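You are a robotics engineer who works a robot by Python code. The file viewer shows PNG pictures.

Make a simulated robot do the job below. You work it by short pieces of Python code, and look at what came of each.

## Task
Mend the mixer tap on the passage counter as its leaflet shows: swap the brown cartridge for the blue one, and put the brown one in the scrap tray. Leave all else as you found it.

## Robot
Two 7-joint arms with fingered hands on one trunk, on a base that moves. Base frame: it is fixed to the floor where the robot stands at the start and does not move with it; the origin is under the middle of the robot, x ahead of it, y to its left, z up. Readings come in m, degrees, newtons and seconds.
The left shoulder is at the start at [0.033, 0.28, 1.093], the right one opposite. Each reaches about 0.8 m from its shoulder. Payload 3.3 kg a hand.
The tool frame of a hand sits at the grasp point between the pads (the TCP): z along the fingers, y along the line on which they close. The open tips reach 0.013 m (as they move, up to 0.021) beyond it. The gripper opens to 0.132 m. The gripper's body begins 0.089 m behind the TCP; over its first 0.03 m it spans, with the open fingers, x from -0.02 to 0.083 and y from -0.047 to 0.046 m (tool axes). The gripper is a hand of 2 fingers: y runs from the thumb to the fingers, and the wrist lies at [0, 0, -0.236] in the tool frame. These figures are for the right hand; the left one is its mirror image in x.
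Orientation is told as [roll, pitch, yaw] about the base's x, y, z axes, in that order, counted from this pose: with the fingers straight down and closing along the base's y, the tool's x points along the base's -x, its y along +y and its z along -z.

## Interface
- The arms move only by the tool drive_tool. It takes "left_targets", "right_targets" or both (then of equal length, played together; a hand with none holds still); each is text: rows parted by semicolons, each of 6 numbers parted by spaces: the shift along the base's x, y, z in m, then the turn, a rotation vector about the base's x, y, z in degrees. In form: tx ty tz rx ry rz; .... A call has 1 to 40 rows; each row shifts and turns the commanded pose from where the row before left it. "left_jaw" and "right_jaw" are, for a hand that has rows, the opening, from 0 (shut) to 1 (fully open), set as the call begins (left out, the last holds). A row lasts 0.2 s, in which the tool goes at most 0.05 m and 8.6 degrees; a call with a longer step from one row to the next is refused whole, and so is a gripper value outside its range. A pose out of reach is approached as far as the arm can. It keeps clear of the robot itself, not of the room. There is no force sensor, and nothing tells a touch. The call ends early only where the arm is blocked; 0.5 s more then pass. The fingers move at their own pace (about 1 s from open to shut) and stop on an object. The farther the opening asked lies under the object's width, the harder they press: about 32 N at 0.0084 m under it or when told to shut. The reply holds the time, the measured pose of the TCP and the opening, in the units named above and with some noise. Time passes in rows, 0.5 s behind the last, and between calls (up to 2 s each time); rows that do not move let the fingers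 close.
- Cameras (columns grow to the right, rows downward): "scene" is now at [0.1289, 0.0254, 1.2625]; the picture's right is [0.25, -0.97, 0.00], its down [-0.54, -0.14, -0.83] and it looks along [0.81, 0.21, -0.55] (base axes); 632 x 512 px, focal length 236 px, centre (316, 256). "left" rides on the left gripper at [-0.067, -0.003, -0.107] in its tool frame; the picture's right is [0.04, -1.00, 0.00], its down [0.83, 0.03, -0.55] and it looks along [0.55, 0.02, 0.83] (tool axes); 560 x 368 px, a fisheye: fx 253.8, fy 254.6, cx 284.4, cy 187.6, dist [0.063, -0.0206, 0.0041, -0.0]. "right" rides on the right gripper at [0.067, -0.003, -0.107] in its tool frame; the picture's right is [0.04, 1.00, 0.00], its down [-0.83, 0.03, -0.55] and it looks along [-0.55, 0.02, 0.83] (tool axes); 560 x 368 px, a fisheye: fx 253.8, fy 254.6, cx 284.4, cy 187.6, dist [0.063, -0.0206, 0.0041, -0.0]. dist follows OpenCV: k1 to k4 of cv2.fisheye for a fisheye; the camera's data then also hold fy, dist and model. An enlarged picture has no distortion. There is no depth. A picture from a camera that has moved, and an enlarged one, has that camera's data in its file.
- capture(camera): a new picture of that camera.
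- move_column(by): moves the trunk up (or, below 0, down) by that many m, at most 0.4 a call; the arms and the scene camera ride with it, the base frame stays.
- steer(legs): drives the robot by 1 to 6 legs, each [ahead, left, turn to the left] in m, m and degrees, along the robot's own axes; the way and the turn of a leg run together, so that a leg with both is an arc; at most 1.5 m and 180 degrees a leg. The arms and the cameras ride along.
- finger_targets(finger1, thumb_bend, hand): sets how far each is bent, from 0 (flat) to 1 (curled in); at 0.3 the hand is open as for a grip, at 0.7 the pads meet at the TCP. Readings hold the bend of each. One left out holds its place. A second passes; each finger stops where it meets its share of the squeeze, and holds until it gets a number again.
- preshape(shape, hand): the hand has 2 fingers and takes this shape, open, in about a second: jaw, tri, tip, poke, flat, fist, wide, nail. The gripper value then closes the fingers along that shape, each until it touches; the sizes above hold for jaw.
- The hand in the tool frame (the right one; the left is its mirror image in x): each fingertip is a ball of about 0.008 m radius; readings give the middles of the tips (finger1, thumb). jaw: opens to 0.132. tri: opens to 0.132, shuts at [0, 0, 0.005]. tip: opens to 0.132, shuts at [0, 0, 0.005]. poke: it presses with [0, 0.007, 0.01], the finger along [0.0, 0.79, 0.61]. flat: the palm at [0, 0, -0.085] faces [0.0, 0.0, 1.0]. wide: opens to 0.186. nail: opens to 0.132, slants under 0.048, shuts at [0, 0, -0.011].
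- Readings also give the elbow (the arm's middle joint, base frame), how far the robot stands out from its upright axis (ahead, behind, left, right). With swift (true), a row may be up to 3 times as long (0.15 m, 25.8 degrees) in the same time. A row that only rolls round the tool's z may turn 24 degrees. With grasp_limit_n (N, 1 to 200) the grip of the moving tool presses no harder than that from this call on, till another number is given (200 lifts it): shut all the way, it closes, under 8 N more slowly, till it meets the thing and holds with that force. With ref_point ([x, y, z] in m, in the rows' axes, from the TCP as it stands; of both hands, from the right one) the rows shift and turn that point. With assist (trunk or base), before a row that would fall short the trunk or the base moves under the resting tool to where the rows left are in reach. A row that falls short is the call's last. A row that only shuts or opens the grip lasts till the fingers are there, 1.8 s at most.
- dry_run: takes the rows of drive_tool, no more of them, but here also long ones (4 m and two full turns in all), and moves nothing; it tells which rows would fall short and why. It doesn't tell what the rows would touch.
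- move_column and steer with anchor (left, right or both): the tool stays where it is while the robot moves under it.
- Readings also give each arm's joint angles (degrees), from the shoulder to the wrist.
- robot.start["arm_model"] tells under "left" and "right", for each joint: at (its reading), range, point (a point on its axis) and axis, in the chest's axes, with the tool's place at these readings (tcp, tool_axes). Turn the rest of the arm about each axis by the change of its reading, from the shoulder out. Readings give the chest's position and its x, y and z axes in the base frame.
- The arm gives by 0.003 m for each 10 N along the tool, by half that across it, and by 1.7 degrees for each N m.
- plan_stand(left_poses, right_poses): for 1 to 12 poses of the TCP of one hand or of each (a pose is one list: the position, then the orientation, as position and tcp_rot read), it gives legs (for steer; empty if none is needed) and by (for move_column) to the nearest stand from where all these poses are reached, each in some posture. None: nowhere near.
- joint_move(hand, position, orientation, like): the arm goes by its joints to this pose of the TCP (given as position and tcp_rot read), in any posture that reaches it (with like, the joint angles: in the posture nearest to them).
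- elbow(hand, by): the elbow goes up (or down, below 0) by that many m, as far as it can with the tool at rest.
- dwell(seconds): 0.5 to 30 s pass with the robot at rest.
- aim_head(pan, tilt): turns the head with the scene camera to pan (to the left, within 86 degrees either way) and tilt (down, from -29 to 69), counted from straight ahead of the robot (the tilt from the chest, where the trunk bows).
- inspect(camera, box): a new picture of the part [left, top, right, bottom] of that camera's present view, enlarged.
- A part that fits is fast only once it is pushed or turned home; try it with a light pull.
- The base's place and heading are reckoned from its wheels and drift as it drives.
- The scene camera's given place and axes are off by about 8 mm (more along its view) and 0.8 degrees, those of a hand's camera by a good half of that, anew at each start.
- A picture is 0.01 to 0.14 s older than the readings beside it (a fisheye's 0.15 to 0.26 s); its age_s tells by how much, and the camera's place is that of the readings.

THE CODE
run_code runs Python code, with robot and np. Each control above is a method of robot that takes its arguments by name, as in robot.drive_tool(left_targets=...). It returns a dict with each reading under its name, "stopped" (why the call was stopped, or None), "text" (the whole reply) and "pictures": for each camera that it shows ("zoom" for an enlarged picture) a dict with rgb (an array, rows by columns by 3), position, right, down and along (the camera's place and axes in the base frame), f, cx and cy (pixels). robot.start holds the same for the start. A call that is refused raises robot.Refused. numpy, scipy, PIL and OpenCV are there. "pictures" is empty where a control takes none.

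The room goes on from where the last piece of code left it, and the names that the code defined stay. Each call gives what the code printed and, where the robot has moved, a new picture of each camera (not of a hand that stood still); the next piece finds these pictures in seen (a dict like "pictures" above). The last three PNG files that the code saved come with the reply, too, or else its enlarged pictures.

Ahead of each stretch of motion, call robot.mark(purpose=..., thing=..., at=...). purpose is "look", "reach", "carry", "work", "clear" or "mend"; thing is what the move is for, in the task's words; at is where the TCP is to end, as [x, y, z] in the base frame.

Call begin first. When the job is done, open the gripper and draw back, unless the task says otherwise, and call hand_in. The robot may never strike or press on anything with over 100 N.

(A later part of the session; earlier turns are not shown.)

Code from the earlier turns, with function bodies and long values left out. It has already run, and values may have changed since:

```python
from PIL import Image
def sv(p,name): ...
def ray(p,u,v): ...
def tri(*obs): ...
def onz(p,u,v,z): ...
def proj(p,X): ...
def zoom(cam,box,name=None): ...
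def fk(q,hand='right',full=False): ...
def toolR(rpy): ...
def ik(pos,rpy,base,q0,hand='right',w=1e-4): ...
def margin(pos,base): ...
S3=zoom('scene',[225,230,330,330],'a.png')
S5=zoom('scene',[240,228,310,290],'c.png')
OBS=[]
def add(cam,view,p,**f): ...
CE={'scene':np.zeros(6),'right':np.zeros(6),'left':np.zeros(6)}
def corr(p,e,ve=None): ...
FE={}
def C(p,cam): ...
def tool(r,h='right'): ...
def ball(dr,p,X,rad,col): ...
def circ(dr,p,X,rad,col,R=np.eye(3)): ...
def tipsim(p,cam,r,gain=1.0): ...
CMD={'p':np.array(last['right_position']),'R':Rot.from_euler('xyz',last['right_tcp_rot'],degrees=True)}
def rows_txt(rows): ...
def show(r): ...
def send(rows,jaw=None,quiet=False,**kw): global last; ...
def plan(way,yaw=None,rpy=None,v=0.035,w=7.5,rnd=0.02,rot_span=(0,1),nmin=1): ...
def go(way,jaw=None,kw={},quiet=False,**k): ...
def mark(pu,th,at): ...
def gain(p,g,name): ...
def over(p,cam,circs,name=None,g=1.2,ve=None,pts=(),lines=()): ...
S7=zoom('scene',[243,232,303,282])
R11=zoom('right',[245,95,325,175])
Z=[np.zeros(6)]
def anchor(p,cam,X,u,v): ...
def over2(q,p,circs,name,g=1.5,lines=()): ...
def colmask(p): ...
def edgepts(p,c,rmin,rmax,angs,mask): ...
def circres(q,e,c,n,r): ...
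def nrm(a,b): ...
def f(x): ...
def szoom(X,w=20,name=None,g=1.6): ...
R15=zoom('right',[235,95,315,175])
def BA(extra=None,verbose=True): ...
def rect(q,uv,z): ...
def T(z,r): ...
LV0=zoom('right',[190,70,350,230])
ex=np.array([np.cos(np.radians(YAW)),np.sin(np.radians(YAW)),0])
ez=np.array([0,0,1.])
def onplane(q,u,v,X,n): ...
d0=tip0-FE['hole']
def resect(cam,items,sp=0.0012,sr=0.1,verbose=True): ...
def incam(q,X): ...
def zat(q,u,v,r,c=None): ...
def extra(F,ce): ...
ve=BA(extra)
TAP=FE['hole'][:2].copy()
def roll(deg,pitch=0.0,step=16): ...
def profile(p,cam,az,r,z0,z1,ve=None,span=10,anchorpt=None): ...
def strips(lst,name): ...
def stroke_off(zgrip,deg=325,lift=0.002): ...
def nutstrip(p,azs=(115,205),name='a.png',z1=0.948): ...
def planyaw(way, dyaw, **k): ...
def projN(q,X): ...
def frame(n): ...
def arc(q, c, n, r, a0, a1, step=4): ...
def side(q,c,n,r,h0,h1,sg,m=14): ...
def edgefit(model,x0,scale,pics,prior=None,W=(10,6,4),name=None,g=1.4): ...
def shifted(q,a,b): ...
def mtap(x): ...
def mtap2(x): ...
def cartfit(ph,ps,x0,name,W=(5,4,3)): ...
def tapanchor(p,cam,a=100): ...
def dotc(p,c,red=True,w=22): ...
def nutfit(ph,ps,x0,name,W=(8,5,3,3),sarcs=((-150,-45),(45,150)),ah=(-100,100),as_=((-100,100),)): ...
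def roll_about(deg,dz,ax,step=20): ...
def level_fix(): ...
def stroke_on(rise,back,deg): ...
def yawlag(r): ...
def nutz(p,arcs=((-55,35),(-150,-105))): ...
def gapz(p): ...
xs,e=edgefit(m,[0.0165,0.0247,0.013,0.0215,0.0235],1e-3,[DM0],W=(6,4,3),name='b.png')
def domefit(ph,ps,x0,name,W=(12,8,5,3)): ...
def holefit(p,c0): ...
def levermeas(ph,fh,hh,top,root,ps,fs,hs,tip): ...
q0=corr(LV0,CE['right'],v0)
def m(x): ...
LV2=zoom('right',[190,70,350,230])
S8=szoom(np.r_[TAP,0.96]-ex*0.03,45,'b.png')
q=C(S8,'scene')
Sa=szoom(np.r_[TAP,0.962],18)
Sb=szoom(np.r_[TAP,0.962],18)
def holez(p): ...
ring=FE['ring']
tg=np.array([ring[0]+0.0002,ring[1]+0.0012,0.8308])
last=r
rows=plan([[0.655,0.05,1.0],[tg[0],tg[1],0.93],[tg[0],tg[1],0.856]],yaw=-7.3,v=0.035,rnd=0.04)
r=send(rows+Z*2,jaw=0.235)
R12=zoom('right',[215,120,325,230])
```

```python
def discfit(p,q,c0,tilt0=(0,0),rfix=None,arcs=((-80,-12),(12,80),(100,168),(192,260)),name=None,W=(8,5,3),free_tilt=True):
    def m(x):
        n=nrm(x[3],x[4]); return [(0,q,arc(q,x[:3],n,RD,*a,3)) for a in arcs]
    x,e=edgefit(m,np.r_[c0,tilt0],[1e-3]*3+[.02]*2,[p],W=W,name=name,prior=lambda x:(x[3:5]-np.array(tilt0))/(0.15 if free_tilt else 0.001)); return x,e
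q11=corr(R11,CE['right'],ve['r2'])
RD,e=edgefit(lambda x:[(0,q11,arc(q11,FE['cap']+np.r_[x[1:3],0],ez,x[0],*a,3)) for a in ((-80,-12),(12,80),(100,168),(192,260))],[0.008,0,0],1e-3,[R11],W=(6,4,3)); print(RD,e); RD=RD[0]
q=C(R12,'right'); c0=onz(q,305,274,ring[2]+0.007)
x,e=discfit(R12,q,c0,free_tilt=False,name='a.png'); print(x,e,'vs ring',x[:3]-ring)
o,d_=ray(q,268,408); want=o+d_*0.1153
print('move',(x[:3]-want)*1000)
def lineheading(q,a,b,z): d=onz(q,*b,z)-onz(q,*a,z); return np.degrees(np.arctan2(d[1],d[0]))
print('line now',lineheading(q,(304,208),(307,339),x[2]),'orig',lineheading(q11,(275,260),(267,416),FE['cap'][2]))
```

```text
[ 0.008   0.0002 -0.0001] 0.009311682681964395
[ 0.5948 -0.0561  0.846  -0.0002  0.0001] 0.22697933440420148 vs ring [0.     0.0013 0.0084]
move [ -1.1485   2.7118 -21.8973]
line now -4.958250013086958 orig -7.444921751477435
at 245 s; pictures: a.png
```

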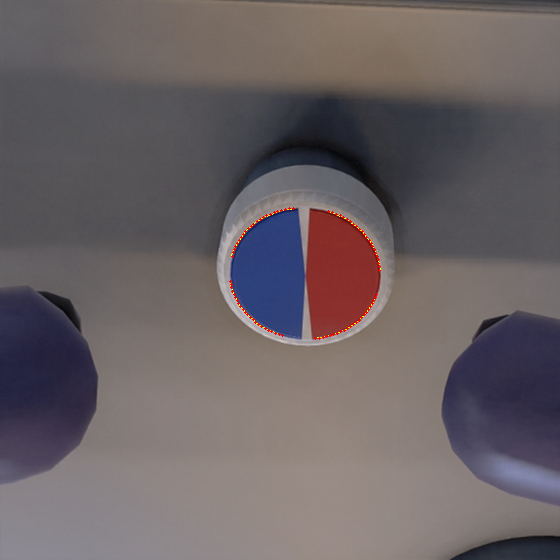

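```python
print(R12['f'],R12['cx'],R12['cy'])
o,d_=ray(q,251,395); zc=0.016*R12['f']/177; print('ref depth',zc/(d_@q['along']))
t,A=tool(last); camt=np.array([0.0665,-0.003,-0.107]); Mc=A.T@np.array([q['right'],q['down'],q['along']]).T; camt=camt+Mc@CE['right'][:3]; print('cam in tool',camt)
def intool(q,X): return camt+A.T@(X-q['position'])
print('ref cap',intool(q,o+d_*zc/(d_@q['along'])),'cap now',intool(q,x[:3]))
for uv in ((10,385),(530,405)):
    o,d_=ray(q,*uv); dt=A.T@d_; s=-camt[0]/dt[0]; print('ball at x=0',camt+dt*s)
print('from r4', intool(corr(OBS[[o_[3] for o_ in OBS].index('nailF4')][2],CE['right'],ve['r4']),FE['nailF4']), intool(corr(OBS[[o_[3] for o_ in OBS].index('nailF4')][2],CE['right'],ve['r4']),FE['tipF4']))
```

```text
1247.5 354.9 345.2
ref depth 0.11324831121468329
cam in tool [ 0.0662  0.0039 -0.1044]
ref cap [-0.0004 -0.0028 -0.0131] cap now [-0.0012  0.0012  0.0099]
ball at x=0 [ 0.     -0.0244 -0.0135]
ball at x=0 [ 0.      0.0224 -0.0135]
from r4 [ 0.0027  0.0199 -0.004 ] [-0.0009  0.0235 -0.012 ]
at 245 s; pictures: none, as the robot has not moved
```

```python
tg=CMD['p']+[0.0007,0.0018,-0.0238]
mark('reach','cap',tg)
r=send(plan([[tg[0],tg[1],tg[2]+0.014],tg],v=0.008,rnd=0.004)+Z*2,jaw=0.2); print(r['right_fingertips'])
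R12=zoom('right',[215,120,325,230]); q=C(R12,'right'); t,A=tool(last)
c0=q['position']+A@(np.array([-0.0005,-0.001,-0.0135])-camt)
x,e=discfit(R12,q,c0,free_tilt=False,name='a.png',W=(20,12,6,3)); print(intool(q,x[:3]),e)
S8=szoom(ring+[0,0,0.006],20,'b.png')
```

```text
t 245.8 stop None pos [0.5945, -0.0562, 0.8321] rot [-0.1, 0.3, -7.4] w 0.0254 q [135.8, 56.5, -133.6, 129.7, -71.2, 12.6, 73.9] | meas-cmd [-1.1 -1.9 -0.1]
[[0.0011, 0.0208, -0.0107], [0.0002, -0.0224, -0.0109]]
[ 0.0001 -0.0016 -0.0139] 0.25016534978400373
at 246 s; pictures: scene, right, a.png, b.png
```

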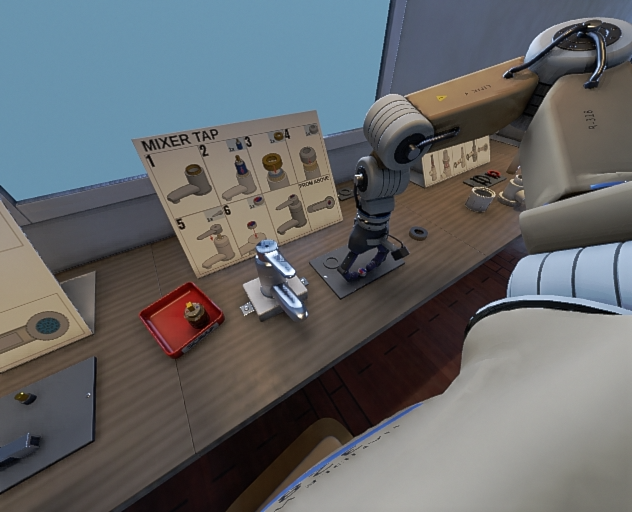

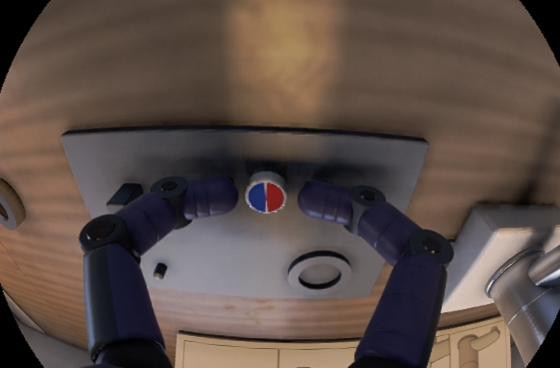

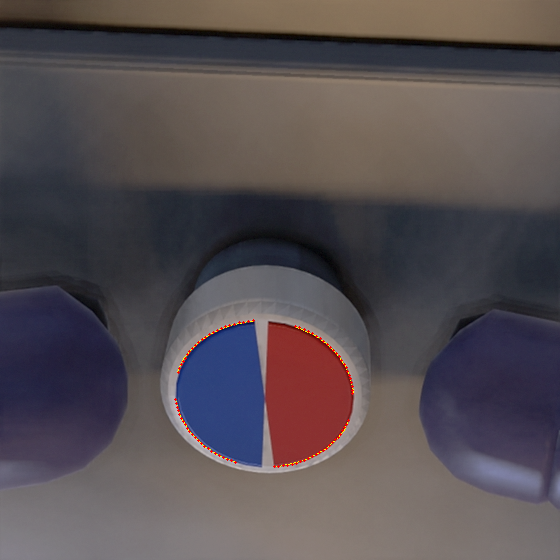

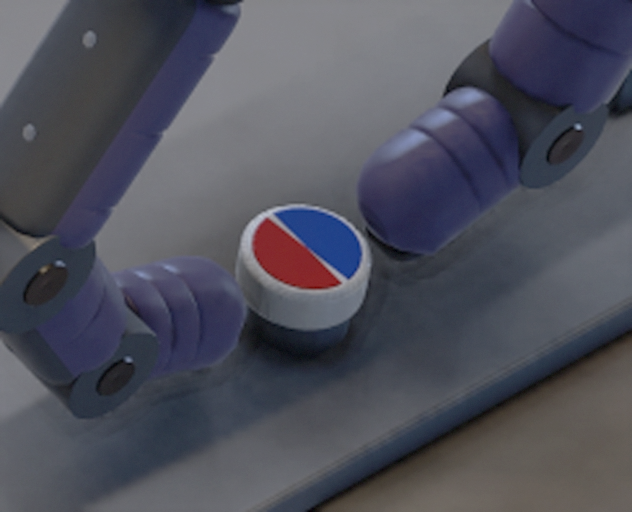

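```python
r=send(Z*3,jaw=0.0,grasp_limit_n=16); print(r['right_fingertips'])
mark('carry','cap',CMD['p']+[0,0,0.018])
r=send([np.r_[0,0,a,0,0,0] for a in (0.004,0.007,0.008)]+Z*1); print(r['right_fingertips'])
R12=zoom('right',[215,120,325,230]); q=C(R12,'right'); t,A=tool(last)
c0=q['position']+A@(np.array([0,-0.0015,-0.0135])-camt)
gain(R12,1.5,'a.png'); S8=szoom(ring+[0,0,0.016],20,'b.png')
```

```text
t 247.4 stop None pos [0.5939, -0.0557, 0.8307] rot [-0.1, 0.3, -7.4] w 0.014 q [135.8, 56.5, -133.6, 129.9, -71.1, 12.5, 74.0] | meas-cmd [-1.7 -1.4 -1.5]
[[0.0002, 0.0136, -0.0124], [0.0002, -0.0164, -0.0124]]
t 248.4 stop None pos [0.5945, -0.055, 0.8509] rot [-0.1, 0.2, -7.4] w 0.0139 q [138.8, 56.5, -132.1, 129.8, -73.4, 16.1, 73.9] | meas-cmd [-1.1 -0.7 -0.3]
[[0.0002, 0.0136, -0.0124], [0.0002, -0.0164, -0.0124]]
at 248 s; pictures: scene, right, a.png, b.png
```

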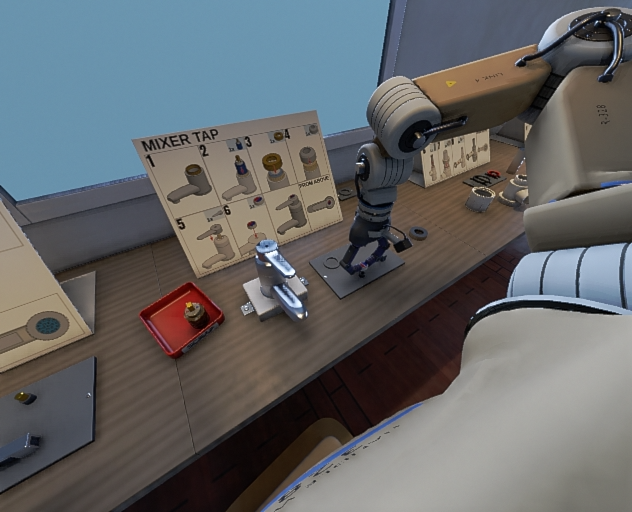

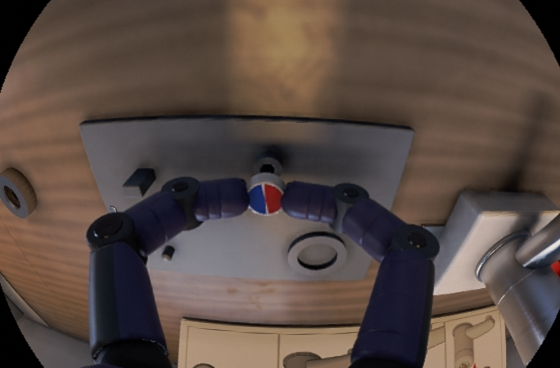

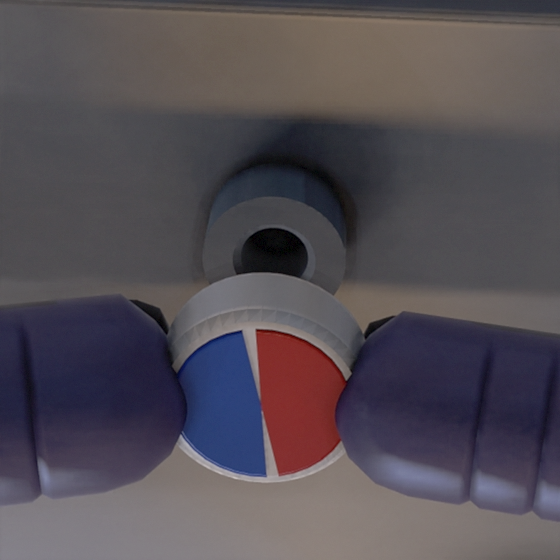

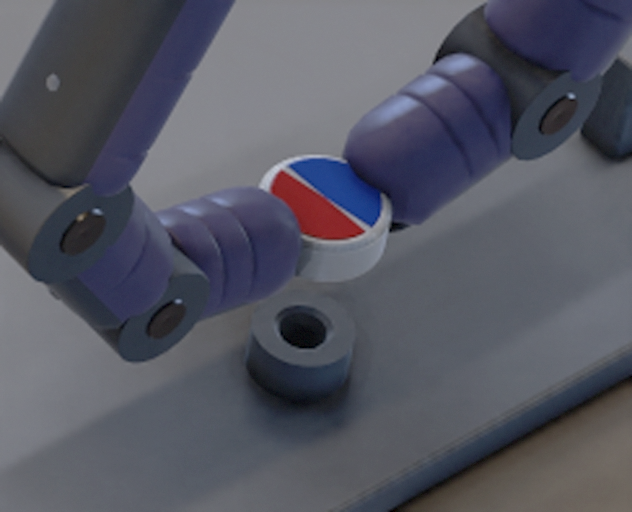

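```python
CARCS=((-62,-14),(6,58),(122,166),(186,238))
def capfit(p,q,c0,tilt0=(0,0),name=None,W=(10,6,4,3)):
    def m(x):
        n=nrm(x[3],x[4]); return [(0,q,arc(q,x[:3],n,RD,*a,3)) for a in CARCS]+[(0,q,arc(q,x[:3]-n*HB,n,RCAP,-55,55,3))]
    return edgefit(m,np.r_[c0,tilt0],[1e-3]*3+[.02]*2,[p],W=W,name=name,prior=lambda x:(x[3:5]-np.array(tilt0))/0.15)
# the lower rim, from the picture of the cap standing level on its ring
q15=corr(R15,CE['right'],ve['r5']); x15,e=discfit(R15,q15,onz(q15,244,366,ring[2]+0.0071),free_tilt=False)
RCAP=0.0094
HB,e=edgefit(lambda x:[(0,q15,arc(q15,x15[:3]-ez*x[0],ez,RCAP,-55,55,3))],[0.0071],1e-3,[R15],W=(8,5,3),name='b.png'); HB=HB[0]; print(x15,HB,e)
c0=onz(q,261,409,(q['position']+A@(np.array([0,-0.0015,-0.0139])-camt))[2])
x,e=capfit(R12,q,c0,name='a.png'); print(intool(q,x[:3]),'tilt',np.degrees(x[3:]),e)
n=nrm(*x[3:]); a=onplane(q,250,330,x[:3],n); b=onplane(q,272,477,x[:3],n); hd=np.degrees(np.arctan2((b-a)[1],(b-a)[0])); print('line',hd)
```

```text
[ 0.5952 -0.0569  0.8449 -0.0002  0.0001] 0.007660614546620641 0.24935446553066698
[-0.0002 -0.0018 -0.0148] tilt [-1.4875  0.2925] 0.21728662836153143
line -0.009848797370815362
at 248 s; pictures: b.png, a.png
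```

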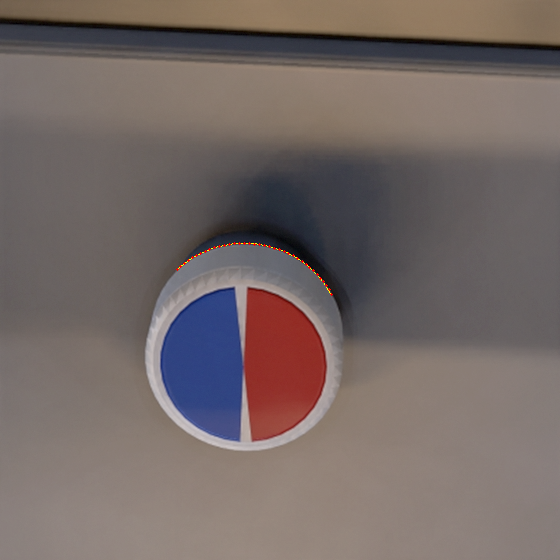

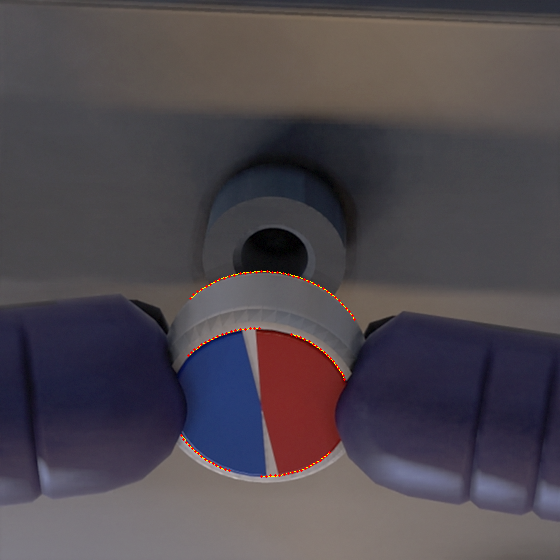

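```python
A2=toolR([0,0,-14.6]); offw=A2@np.array([-0.0002,-0.0018,-0.0148])
tg=np.r_[TAP,0.9672+0.0071+0.008]-offw; print(tg)
rows=plan([np.r_[CMD['p'][:2],0.95],[0.65,0.06,1.0],np.r_[tg[:2],0.995],tg],yaw=-14.6,v=0.03,rnd=0.025)
print(len(rows),robot.dry_run(right_targets=rows_txt(rows))['text'][:100])
mark('carry','cap',tg)
r=send(rows+Z*2); print(r['right_fingertips'])
R12=zoom('right',[215,120,325,230]); gain(R12,1.4,'a.png'); S8=szoom(np.r_[TAP,0.972],18,'b.png')
R13=zoom('right',[190,70,350,230]); gain(R13,1.4,'c.png')
```

```text
[0.6788 0.1256 0.9675]
15 every row is in reach
right fingertips at the last pose, as now bent (base frame): [[0.681, 0.137, 0
t 252.6 stop None pos [0.6784, 0.1256, 0.9656] rot [0.1, 0.1, -14.8] w 0.0136 q [141.4, 17.1, -120.7, 100.7, -67.3, 41.6, 94.4] | meas-cmd [-0.4  0.  -1.9]
[[0.0002, 0.0136, -0.0124], [0.0002, -0.0164, -0.0124]]
at 253 s; pictures: scene, right, a.png, b.png, c.png
```

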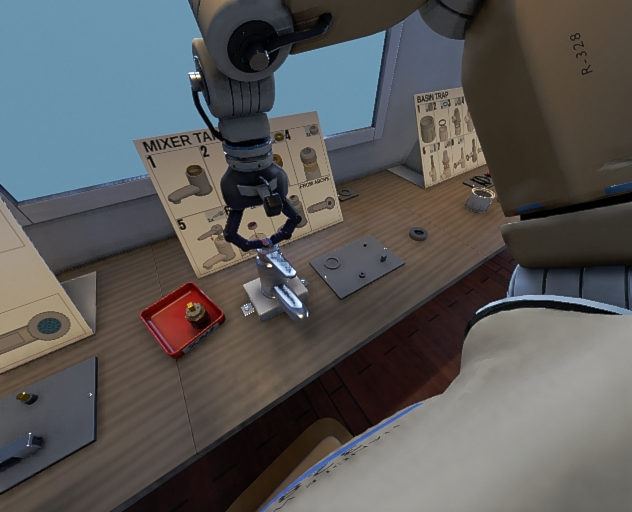

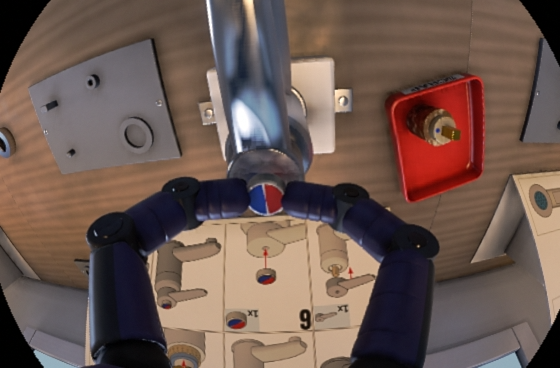

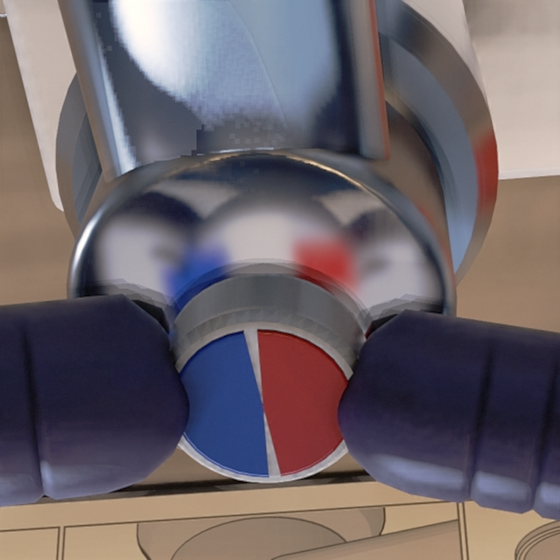

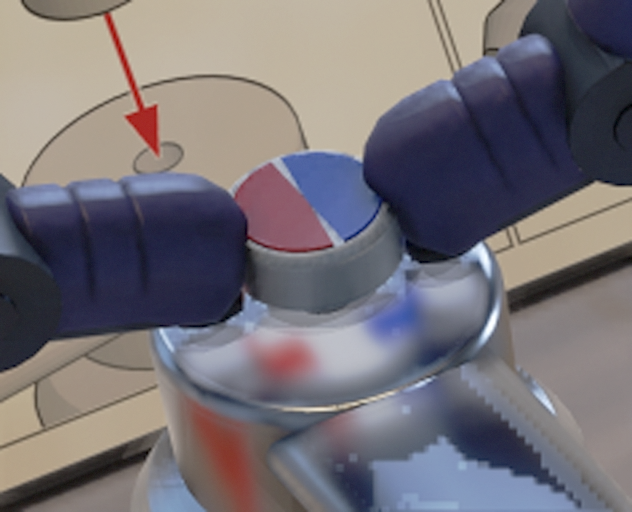

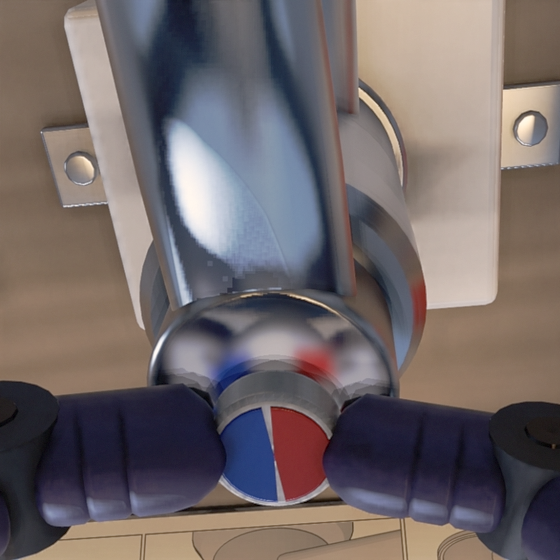

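```python
def hubarcs(q,c,aa): return [(0,q,arc(q,c-ez*HZ[0],ez,HZ[1],*a,3)) for a in aa]
# the hub's outline as the hand camera sees it, learnt where the hole shows
AA=((-100,-48),(48,100))
def m(x): return [(0,q0,arc(q0,FE['hole']-ez*0.0012,ez,x[0],*a,3)) for a in ((-100,-62),(62,100))]
v0=resect('right',[(LV0,dict(tsR=(76,146),tsL=(544,170),hole=(289,438)))]); q0=corr(LV0,CE['right'],v0)
def capmeas(ph,pw,fw,uvc,ps,uvs,name):
    v=resect('right',[(pw,fw)]); q=corr(ph,CE['right'],v)
    o,d_=ray(q,*uvc); x,e=capfit(ph,q,o+d_*0.1115,name=name); n=nrm(*x[3:])
    print('top',((x[:3]-FE['hole'])*1000).round(2),'tilt',np.degrees(x[3:]).round(1),'pin tip',((x[:3]-n*0.0125-FE['hole'])*1000).round(2))
    qs=C(ps,'scene'); X,e=tri((q,*proj(q,x[:3])),(shifted(qs,0.0001,-0.0003),*uvs)); print('tri',((X-FE['hole'])*1000).round(2),e, 'scene proj',proj(qs,x[:3]))
    over2(q,ph,[(FE['hole']-ez*0.0012,0.0188),(FE['hole'],0.0031),(x[:3]-n*0.0125,0.0028),(np.r_[TAP,0.9187+xs[0]],0.026)],'b.png',g=1.4)
    over2(qs,ps,[(FE['hole']-ez*0.0012,0.0188),(FE['hole'],0.0031),(x[:3]-n*0.0125,0.0028),(x[:3],RD)],'c.png',g=1.4)
    return x,q
x,q=capmeas(R12,R13,dict(tsR=(80,168),tsL=(531,128)),(263,409),S8,(308,201),'a.png')
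```

```text
right view shift mm [-0.2  0.3  0. ] [ 0.04 -0.02  0.03] res [ 0.   0.5  0.6 -0.2 -0.3 -0.2]
right view shift mm [0.1 0.7 0.2] [ 0.02 -0.    0.02] res [ 0.   0.3  0.2 -0.3]
top [-1.23  1.22 16.52] tilt [-2.8  1.4] pin tip [-0.62  0.92  4.04]
tri [ 0.86 -0.04 13.04] [0.0005, 0.0005] scene proj [299.4241 187.8872]
at 253 s; pictures: a.png, b.png, c.png
```

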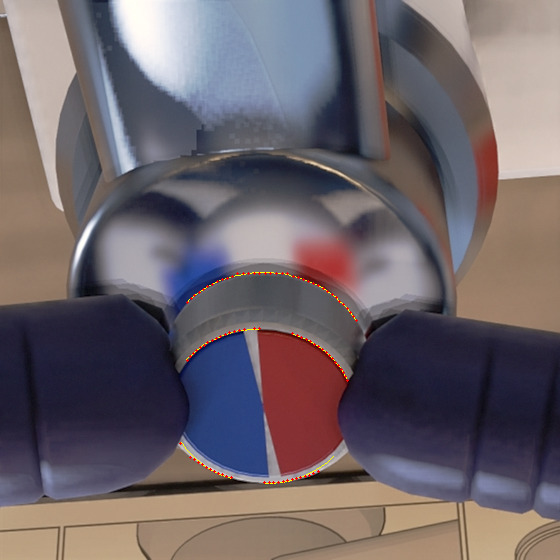

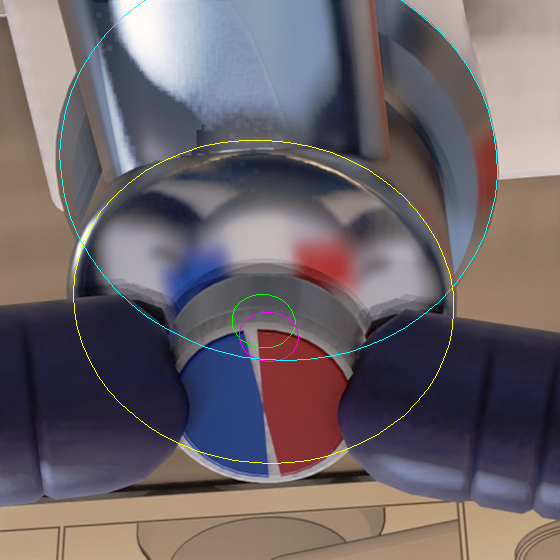

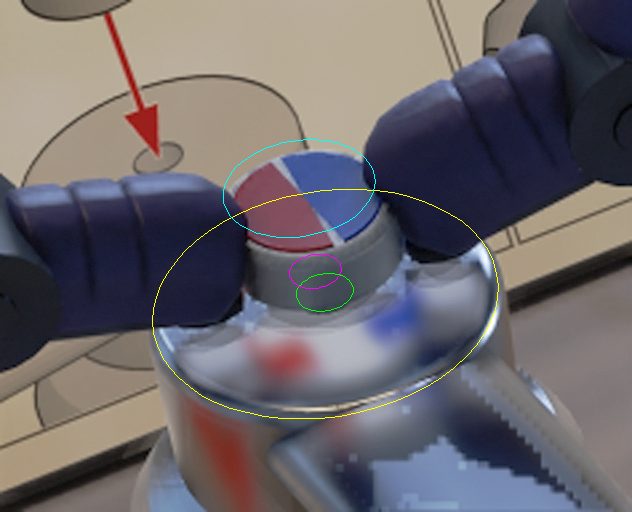

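```python
mark('work','cap',CMD['p']+[-0.0003,-0.0007,-0.005])
r=send([np.r_[-0.0003,-0.0007,-0.0005,0,0,0]]+[np.r_[0,0,-0.0015,0,0,0]]*3+Z*2); print(r['right_fingertips'])
R12=zoom('right',[215,120,325,230]); gain(R12,1.4,'a.png'); S8=szoom(np.r_[TAP,0.972],18)
over(S8,'scene',[T(0.966,0.0188),T(0.9742,0.008)],'b.png',g=1.4)
```

```text
t 253.9 stop None pos [0.678, 0.1243, 0.9611] rot [0.1, 0.1, -14.8] w 0.014 q [140.9, 17.4, -120.7, 101.1, -67.1, 41.0, 94.6] | meas-cmd [-0.5 -0.6 -1.4]
[[0.0004, 0.014, -0.012], [0.0002, -0.0164, -0.0124]]
at 254 s; pictures: scene, right, a.png, b.png
```

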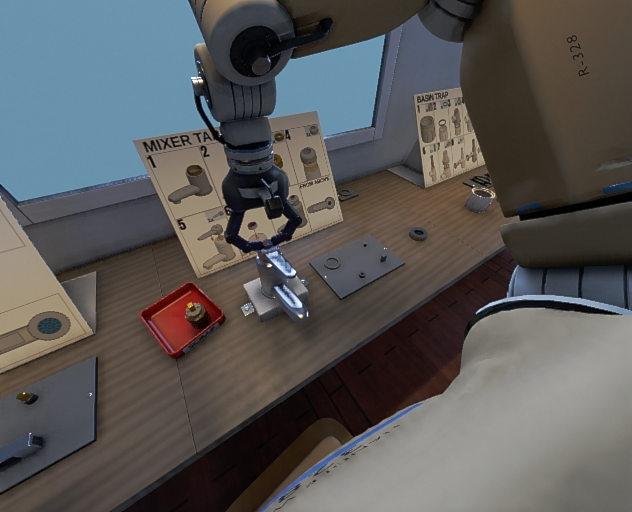

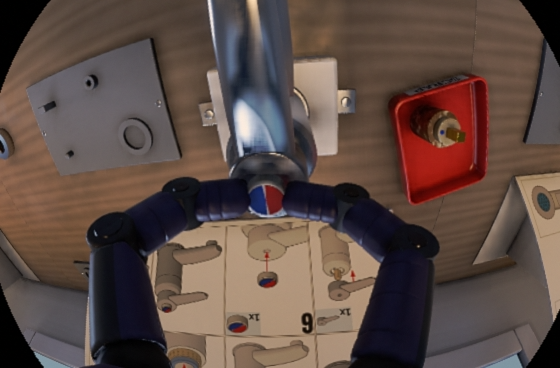

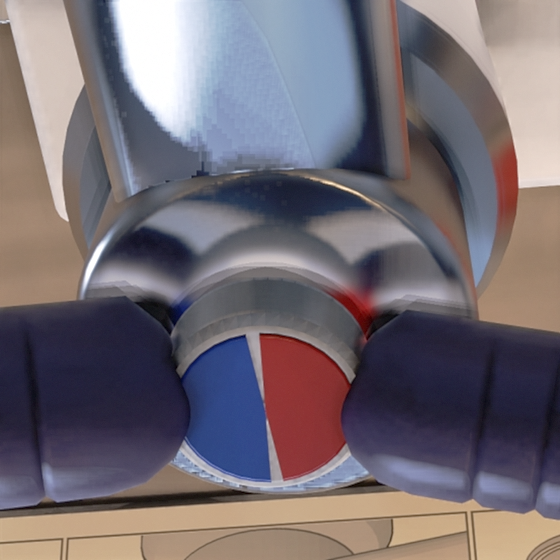

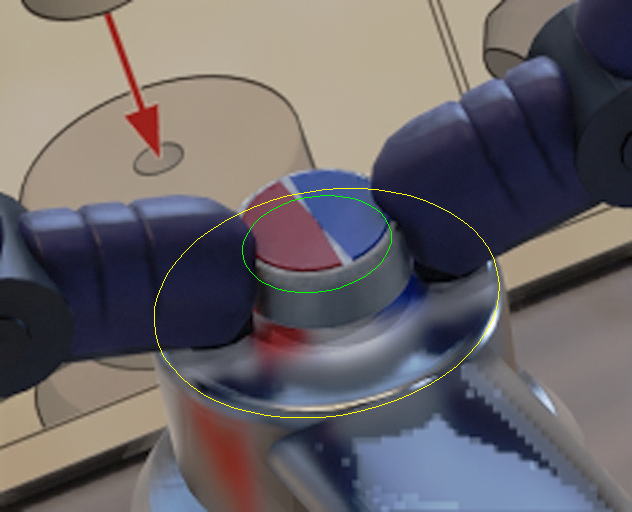

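```python
R13=zoom('right',[190,70,370,250]); gain(R13,1.4,'a.png')
q=C(R13,'right'); print(proj(q,FE['tsR']),proj(q,FE['tsL']))
rm,bm=colmask(R12)
def capfit2(p,q,uvc,name=None,dep=0.111):
    a=p['rgb'].astype(float); mx=a.max(2); sat=(mx-a.min(2))/(mx+1)
    pm=dict(p); pm['rgb']=np.repeat((np.clip(sat,0.15,0.45)*500)[...,None],3,2)
    o,d_=ray(q,*uvc)
    def m(x):
        n=nrm(x[3],x[4]); return [(0,q,arc(q,x[:3],n,RD,*a,3)) for a in CARCS]+[(1,q,arc(q,x[:3]-n*HB,n,RCAP,-55,55,3))]
    x,e=edgefit(m,np.r_[o+d_*dep,-0.04,0],[1e-3]*3+[.02]*2,[pm,p],W=(8,5,3,3),name=name,prior=lambda x:np.r_[x[3:5]/0.15,(proj(q,x[:3])-uvc)/3]); return x,e
q=C(R12,'right'); x,e=capfit2(R12,q,(266,414),'b.png'); t,A=tool(last); print(intool(q,x[:3]),np.degrees(x[3:]),e,(x[:3]-FE['hole'])*1000)
```

```text
[ 73.4679 152.042 ] [479.4861 116.2058]
[-0.0001 -0.0014 -0.0157] [-1.5433  1.5148] 0.07350512862625447 [ 0.2536 -1.0962 10.32  ]
at 254 s; pictures: a.png, b.png
```

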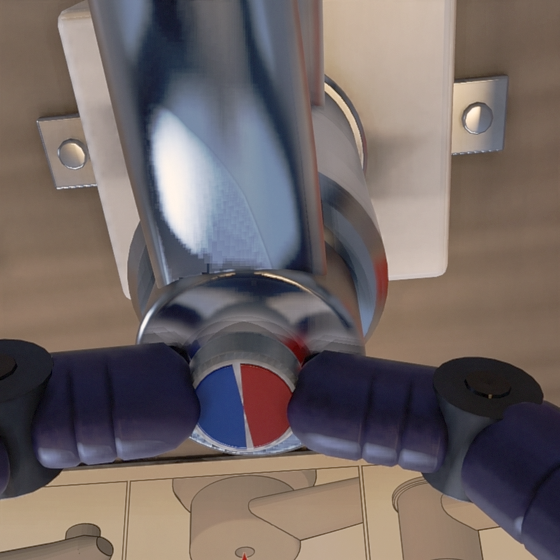

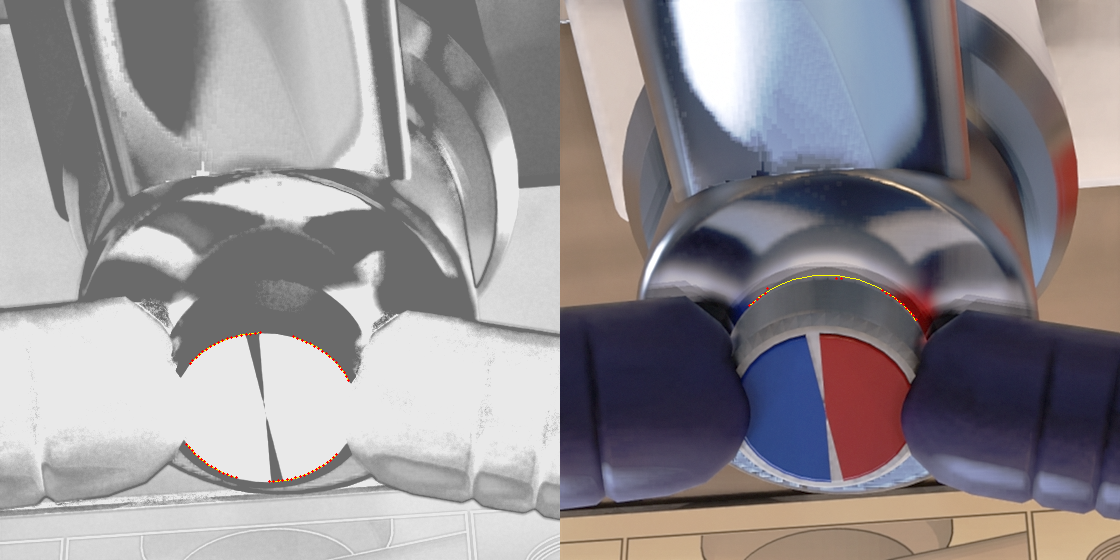

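```python
mark('work','cap',CMD['p']+[0.0001,0.0006,-0.0025])
r=send([np.r_[0.0001,0.0006,0,0,0,0]]+Z*1+[np.r_[0,0,-0.00125,0,0,0]]*2+Z*2); print(r['right_fingertips'])
R12=zoom('right',[215,120,325,230]); gain(R12,1.4,'a.png'); S8=szoom(np.r_[TAP,0.972],18)
over(S8,'scene',[T(0.966,0.0188),T(0.9742,0.008)],'b.png',g=1.4)
q=C(R12,'right'); x,e=capfit2(R12,q,(266,415)); t,A=tool(last); print(intool(q,x[:3]),np.degrees(x[3:]),e,(x[:3]-FE['hole'])*1000)
```

```text
t 255.2 stop None pos [0.6776, 0.1253, 0.9612] rot [0.1, 0.0, -14.8] w 0.014 q [140.7, 17.3, -120.6, 101.2, -67.1, 40.7, 94.8] | meas-cmd [-1.  -0.2  1.2]
[[0.0, 0.0132, -0.0123], [0.0002, -0.0164, -0.0124]]
[-0.0005 -0.0014 -0.0143] [-2.3931  1.6297] 0.27606896548529747 [ 0.7265 -0.5935  8.057 ]
at 255 s; pictures: scene, a.png, b.png
```

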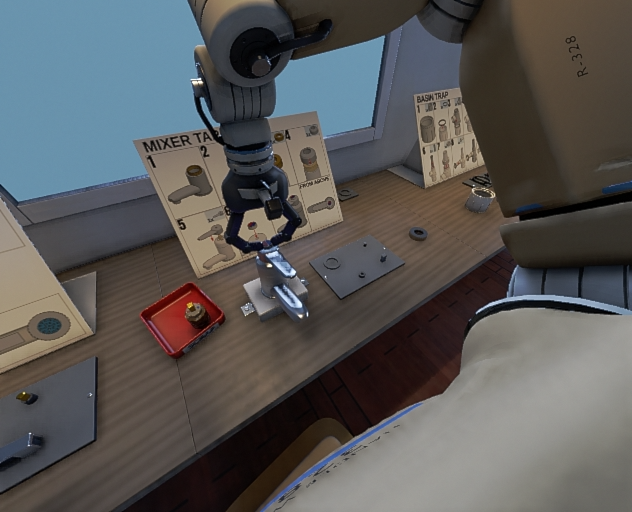

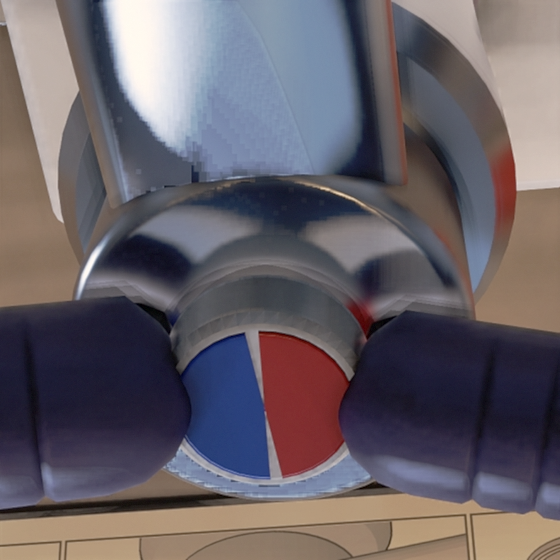

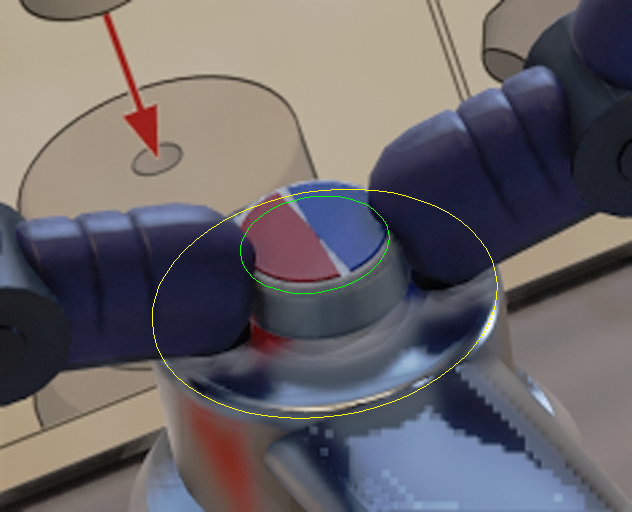

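```python
mark('clear','cap',np.r_[CMD['p'][:2],0.981])
r=send(Z*2+plan([np.r_[CMD['p'][:2],0.981]],v=0.01)+Z*1,jaw=0.2); print(r['right_fingertips'])
R12=zoom('right',[215,120,325,230]); gain(R12,1.4,'a.png'); S8=szoom(np.r_[TAP,0.972],18)
over(S8,'scene',[T(0.966,0.0188),T(0.9742,0.008)],'b.png',g=1.4)
```

```text
t 257.4 stop None pos [0.6784, 0.1256, 0.9788] rot [0.1, 0.1, -14.8] w 0.0256 q [142.9, 16.7, -120.5, 99.1, -68.9, 43.9, 92.6] | meas-cmd [-0.2  0.1 -2.2]
[[-0.0002, 0.0204, -0.0103], [0.0003, -0.0208, -0.0113]]
at 257 s; pictures: scene, right, a.png, b.png
```

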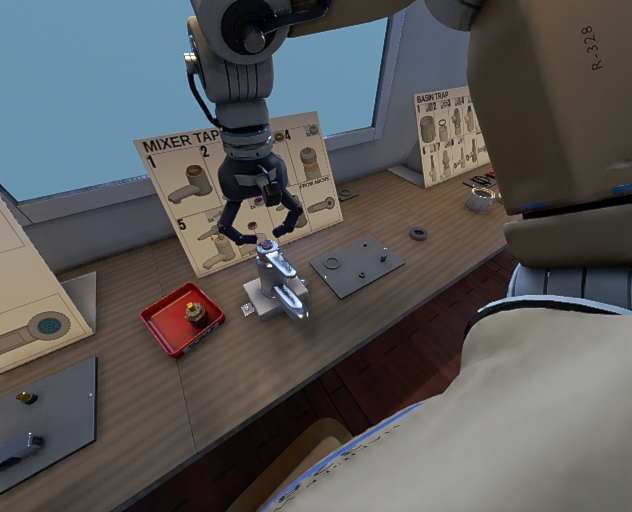

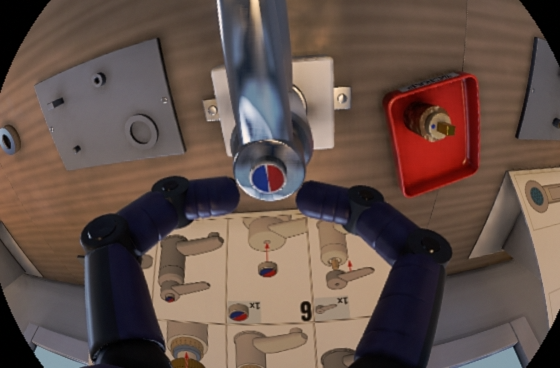

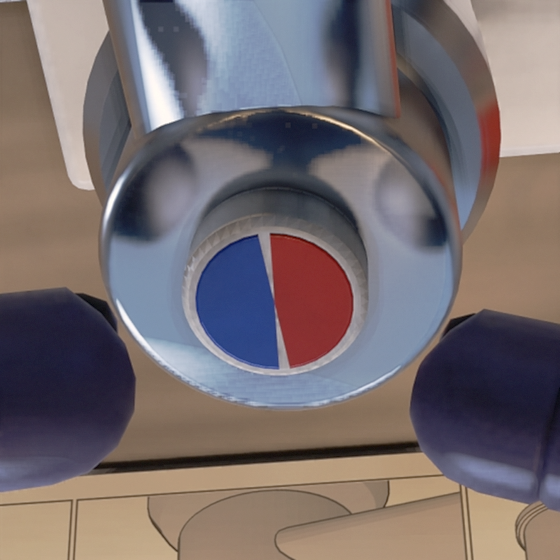

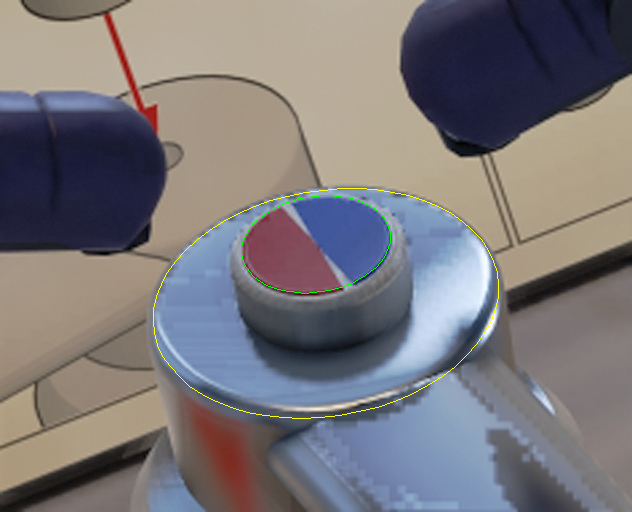

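```python
q=C(R12,'right'); print('line',lineheading(q,(265,232),(284,368),0.9743))
CAPPRE=S8
def capz(p):
    q0_=C(p,'scene')
    def m(x):
        q=shifted(q0_,x[0],x[1]); return [(0,q,arc(q,np.r_[TAP,0.966],ez,0.0188,*a,3)) for a in ((-140,-95),(95,140))]+[(0,q,arc(q,np.r_[TAP+x[3:5],x[2]],ez,RD,-180,176))]
    x,e=edgefit(m,[0,-0.0003,0.9742,0,0],1e-3,[p],W=(6,4,3),prior=lambda x:x[3:5]/0.00005); return (x*1000).round(2),round(e,2)
print('orig',capz(S7),capz(S5),'now',capz(S8))
mark('work','cap',np.r_[CMD['p'][:2],0.9665])
r=send(Z*3,jaw=0.0,grasp_limit_n=16); print(r['right_fingertips'])
r=send([np.r_[0,0,-a,0,0,0] for a in (0.003,0.004,0.003,0.002,0.0015,0.001)]+Z*2); print(r['right_fingertips'])
S8=szoom(np.r_[TAP,0.975],22,'b.png',g=1.4)
```

```text
line -7.564070904951829
orig (array([  0.24,   0.12, 974.14,  -0.01,  -0.01]), np.float64(0.26)) (array([  0.28,   0.14, 974.11,  -0.  ,   0.  ]), np.float64(0.25)) now (array([  0.23,  -0.  , 974.37,  -0.6 ,   0.02]), np.float64(0.37))
t 259.5 stop None pos [0.6785, 0.1255, 0.9786] rot [0.1, 0.1, -14.8] w 0.0 q [142.8, 16.6, -120.5, 99.1, -68.9, 43.8, 92.6] | meas-cmd [-0.1  0.  -2.4]
[[-0.0007, 0.0035, -0.0118], [-0.0001, -0.0076, -0.0117]]
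t 261.2 stop None pos [0.6787, 0.125, 0.9677] rot [0.1, 0.0, -14.8] w 0.0 q [141.3, 17.3, -120.2, 100.5, -68.2, 41.7, 94.0] | meas-cmd [ 0.1 -0.5  1.2]
[[-0.0007, 0.0035, -0.0118], [-0.0003, -0.0065, -0.0123]]
at 261 s; pictures: scene, right, b.png
```

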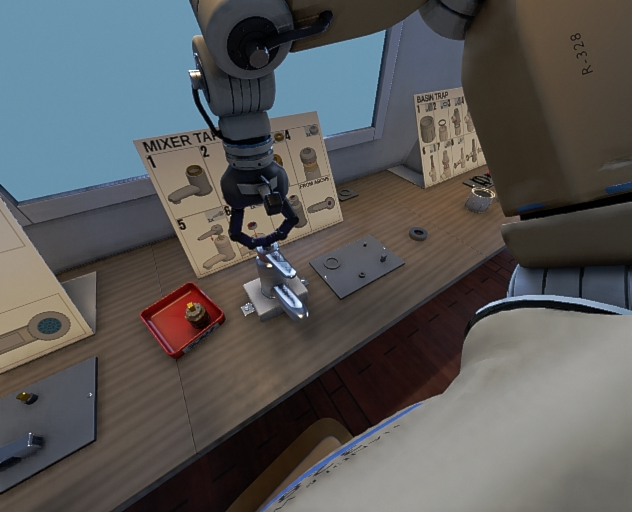

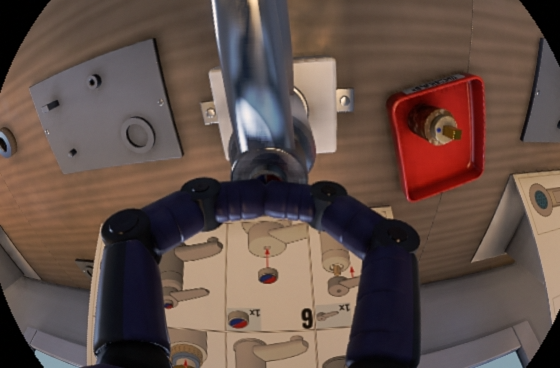

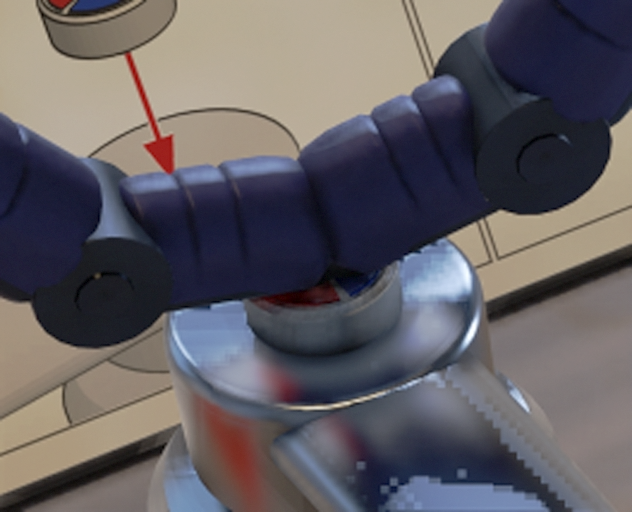

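```python
r=send([np.r_[0,0,-0.001,0,0,0]]*2+Z*1)
mark('clear','cap',np.r_[CMD['p'][:2],1.01])
r=send(plan([np.r_[CMD['p'][:2],0.985]],v=0.01),quiet=True)
r=send(plan([np.r_[CMD['p'][:2],1.015]],v=0.015)+Z*1,jaw=1.0,grasp_limit_n=200)
R12=zoom('right',[235,95,315,175]); gain(R12,1.3,'a.png'); S8=szoom(np.r_[TAP,0.972],18)
over(S8,'scene',[T(0.966,0.0188),T(0.9742,0.008)],'b.png',g=1.4); print(capz(S8))
Sf=zoom('scene',[225,230,330,330]); Image.fromarray(np.concatenate([S3['rgb'],Sf['rgb']],1)).save('c.png')
```

```text
t 261.9 stop None pos [0.6786, 0.1248, 0.9672] rot [0.2, 0.0, -14.9] w 0.0 q [141.2, 17.5, -120.1, 100.8, -68.1, 41.3, 94.1] | meas-cmd [-0.  -0.7  2.7]
t 264.0 stop None pos [0.679, 0.1247, 1.0145] rot [0.2, 0.1, -14.8] w 0.1307 q [146.6, 14.7, -120.7, 94.2, -72.8, 49.4, 87.7] | meas-cmd [ 0.4 -0.8 -0.5]
(array([  0.26,   0.09, 974.14,  -0.04,  -0.04]), np.float64(0.29))
at 264 s; pictures: scene, right, a.png, b.png, c.png
```

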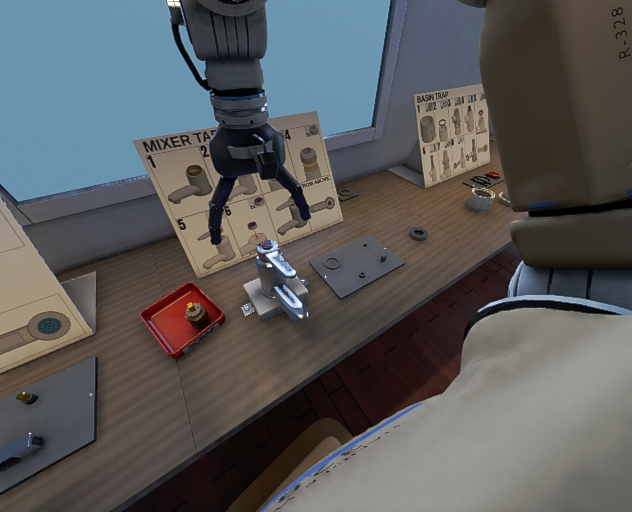

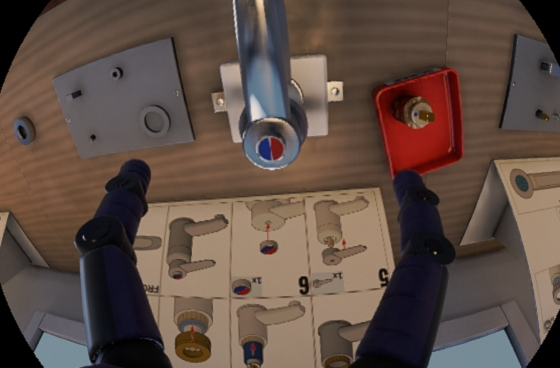

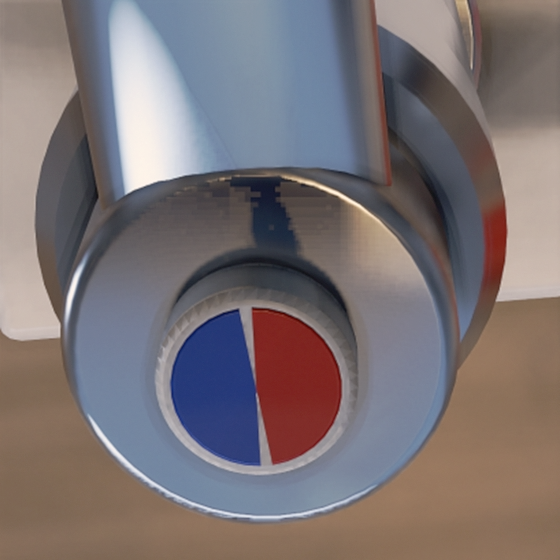

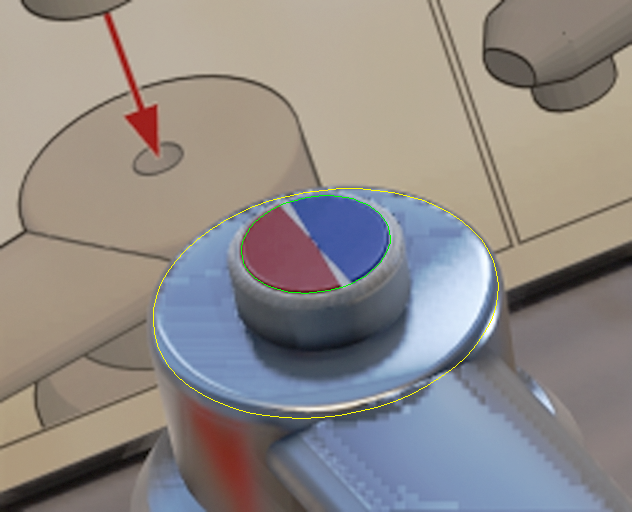

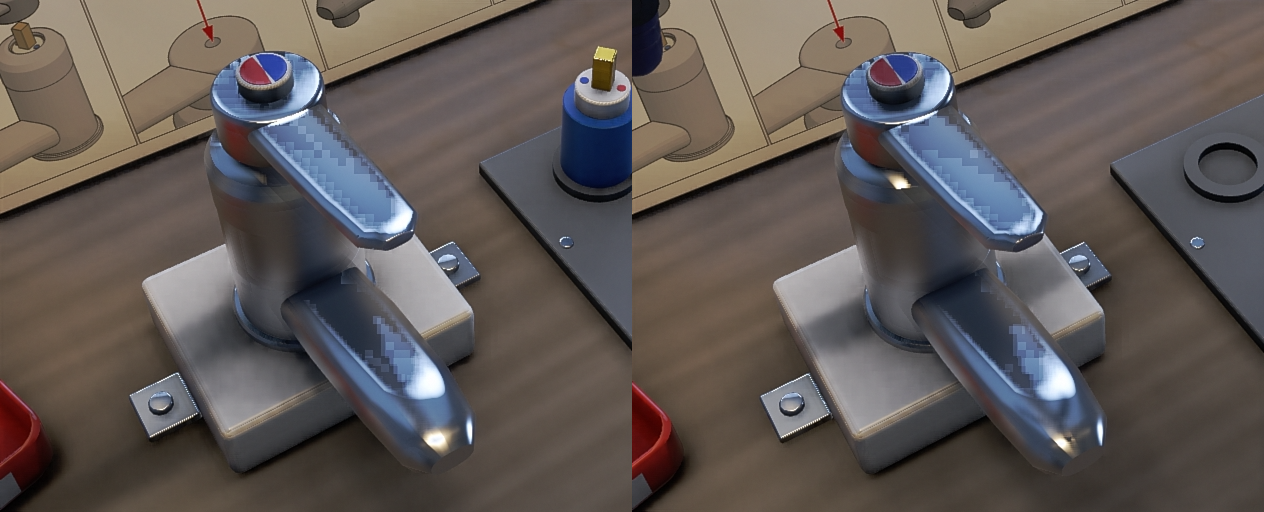

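```python
tg=np.array([0.61,0.05,1.08])
mark('clear','mixer tap',tg)
r=send(plan([CMD['p']+[-0.01,-0.01,0.04],tg],v=0.03,rnd=0.03)+Z*1)
Sf=zoom('scene',[125,205,445,385],'a.png')
St=szoom([0.735,0.285,0.84],52,'b.png',g=1.3)
```

```text
t 265.8 stop None pos [0.6089, 0.049, 1.0777] rot [-0.1, 0.1, -14.9] w 0.1312 q [166.7, 25.0, -129.3, 105.8, -76.9, 60.3, 78.9] | meas-cmd [-1.1 -1.  -2.3]
at 266 s; pictures: scene, right, a.png, b.png
```

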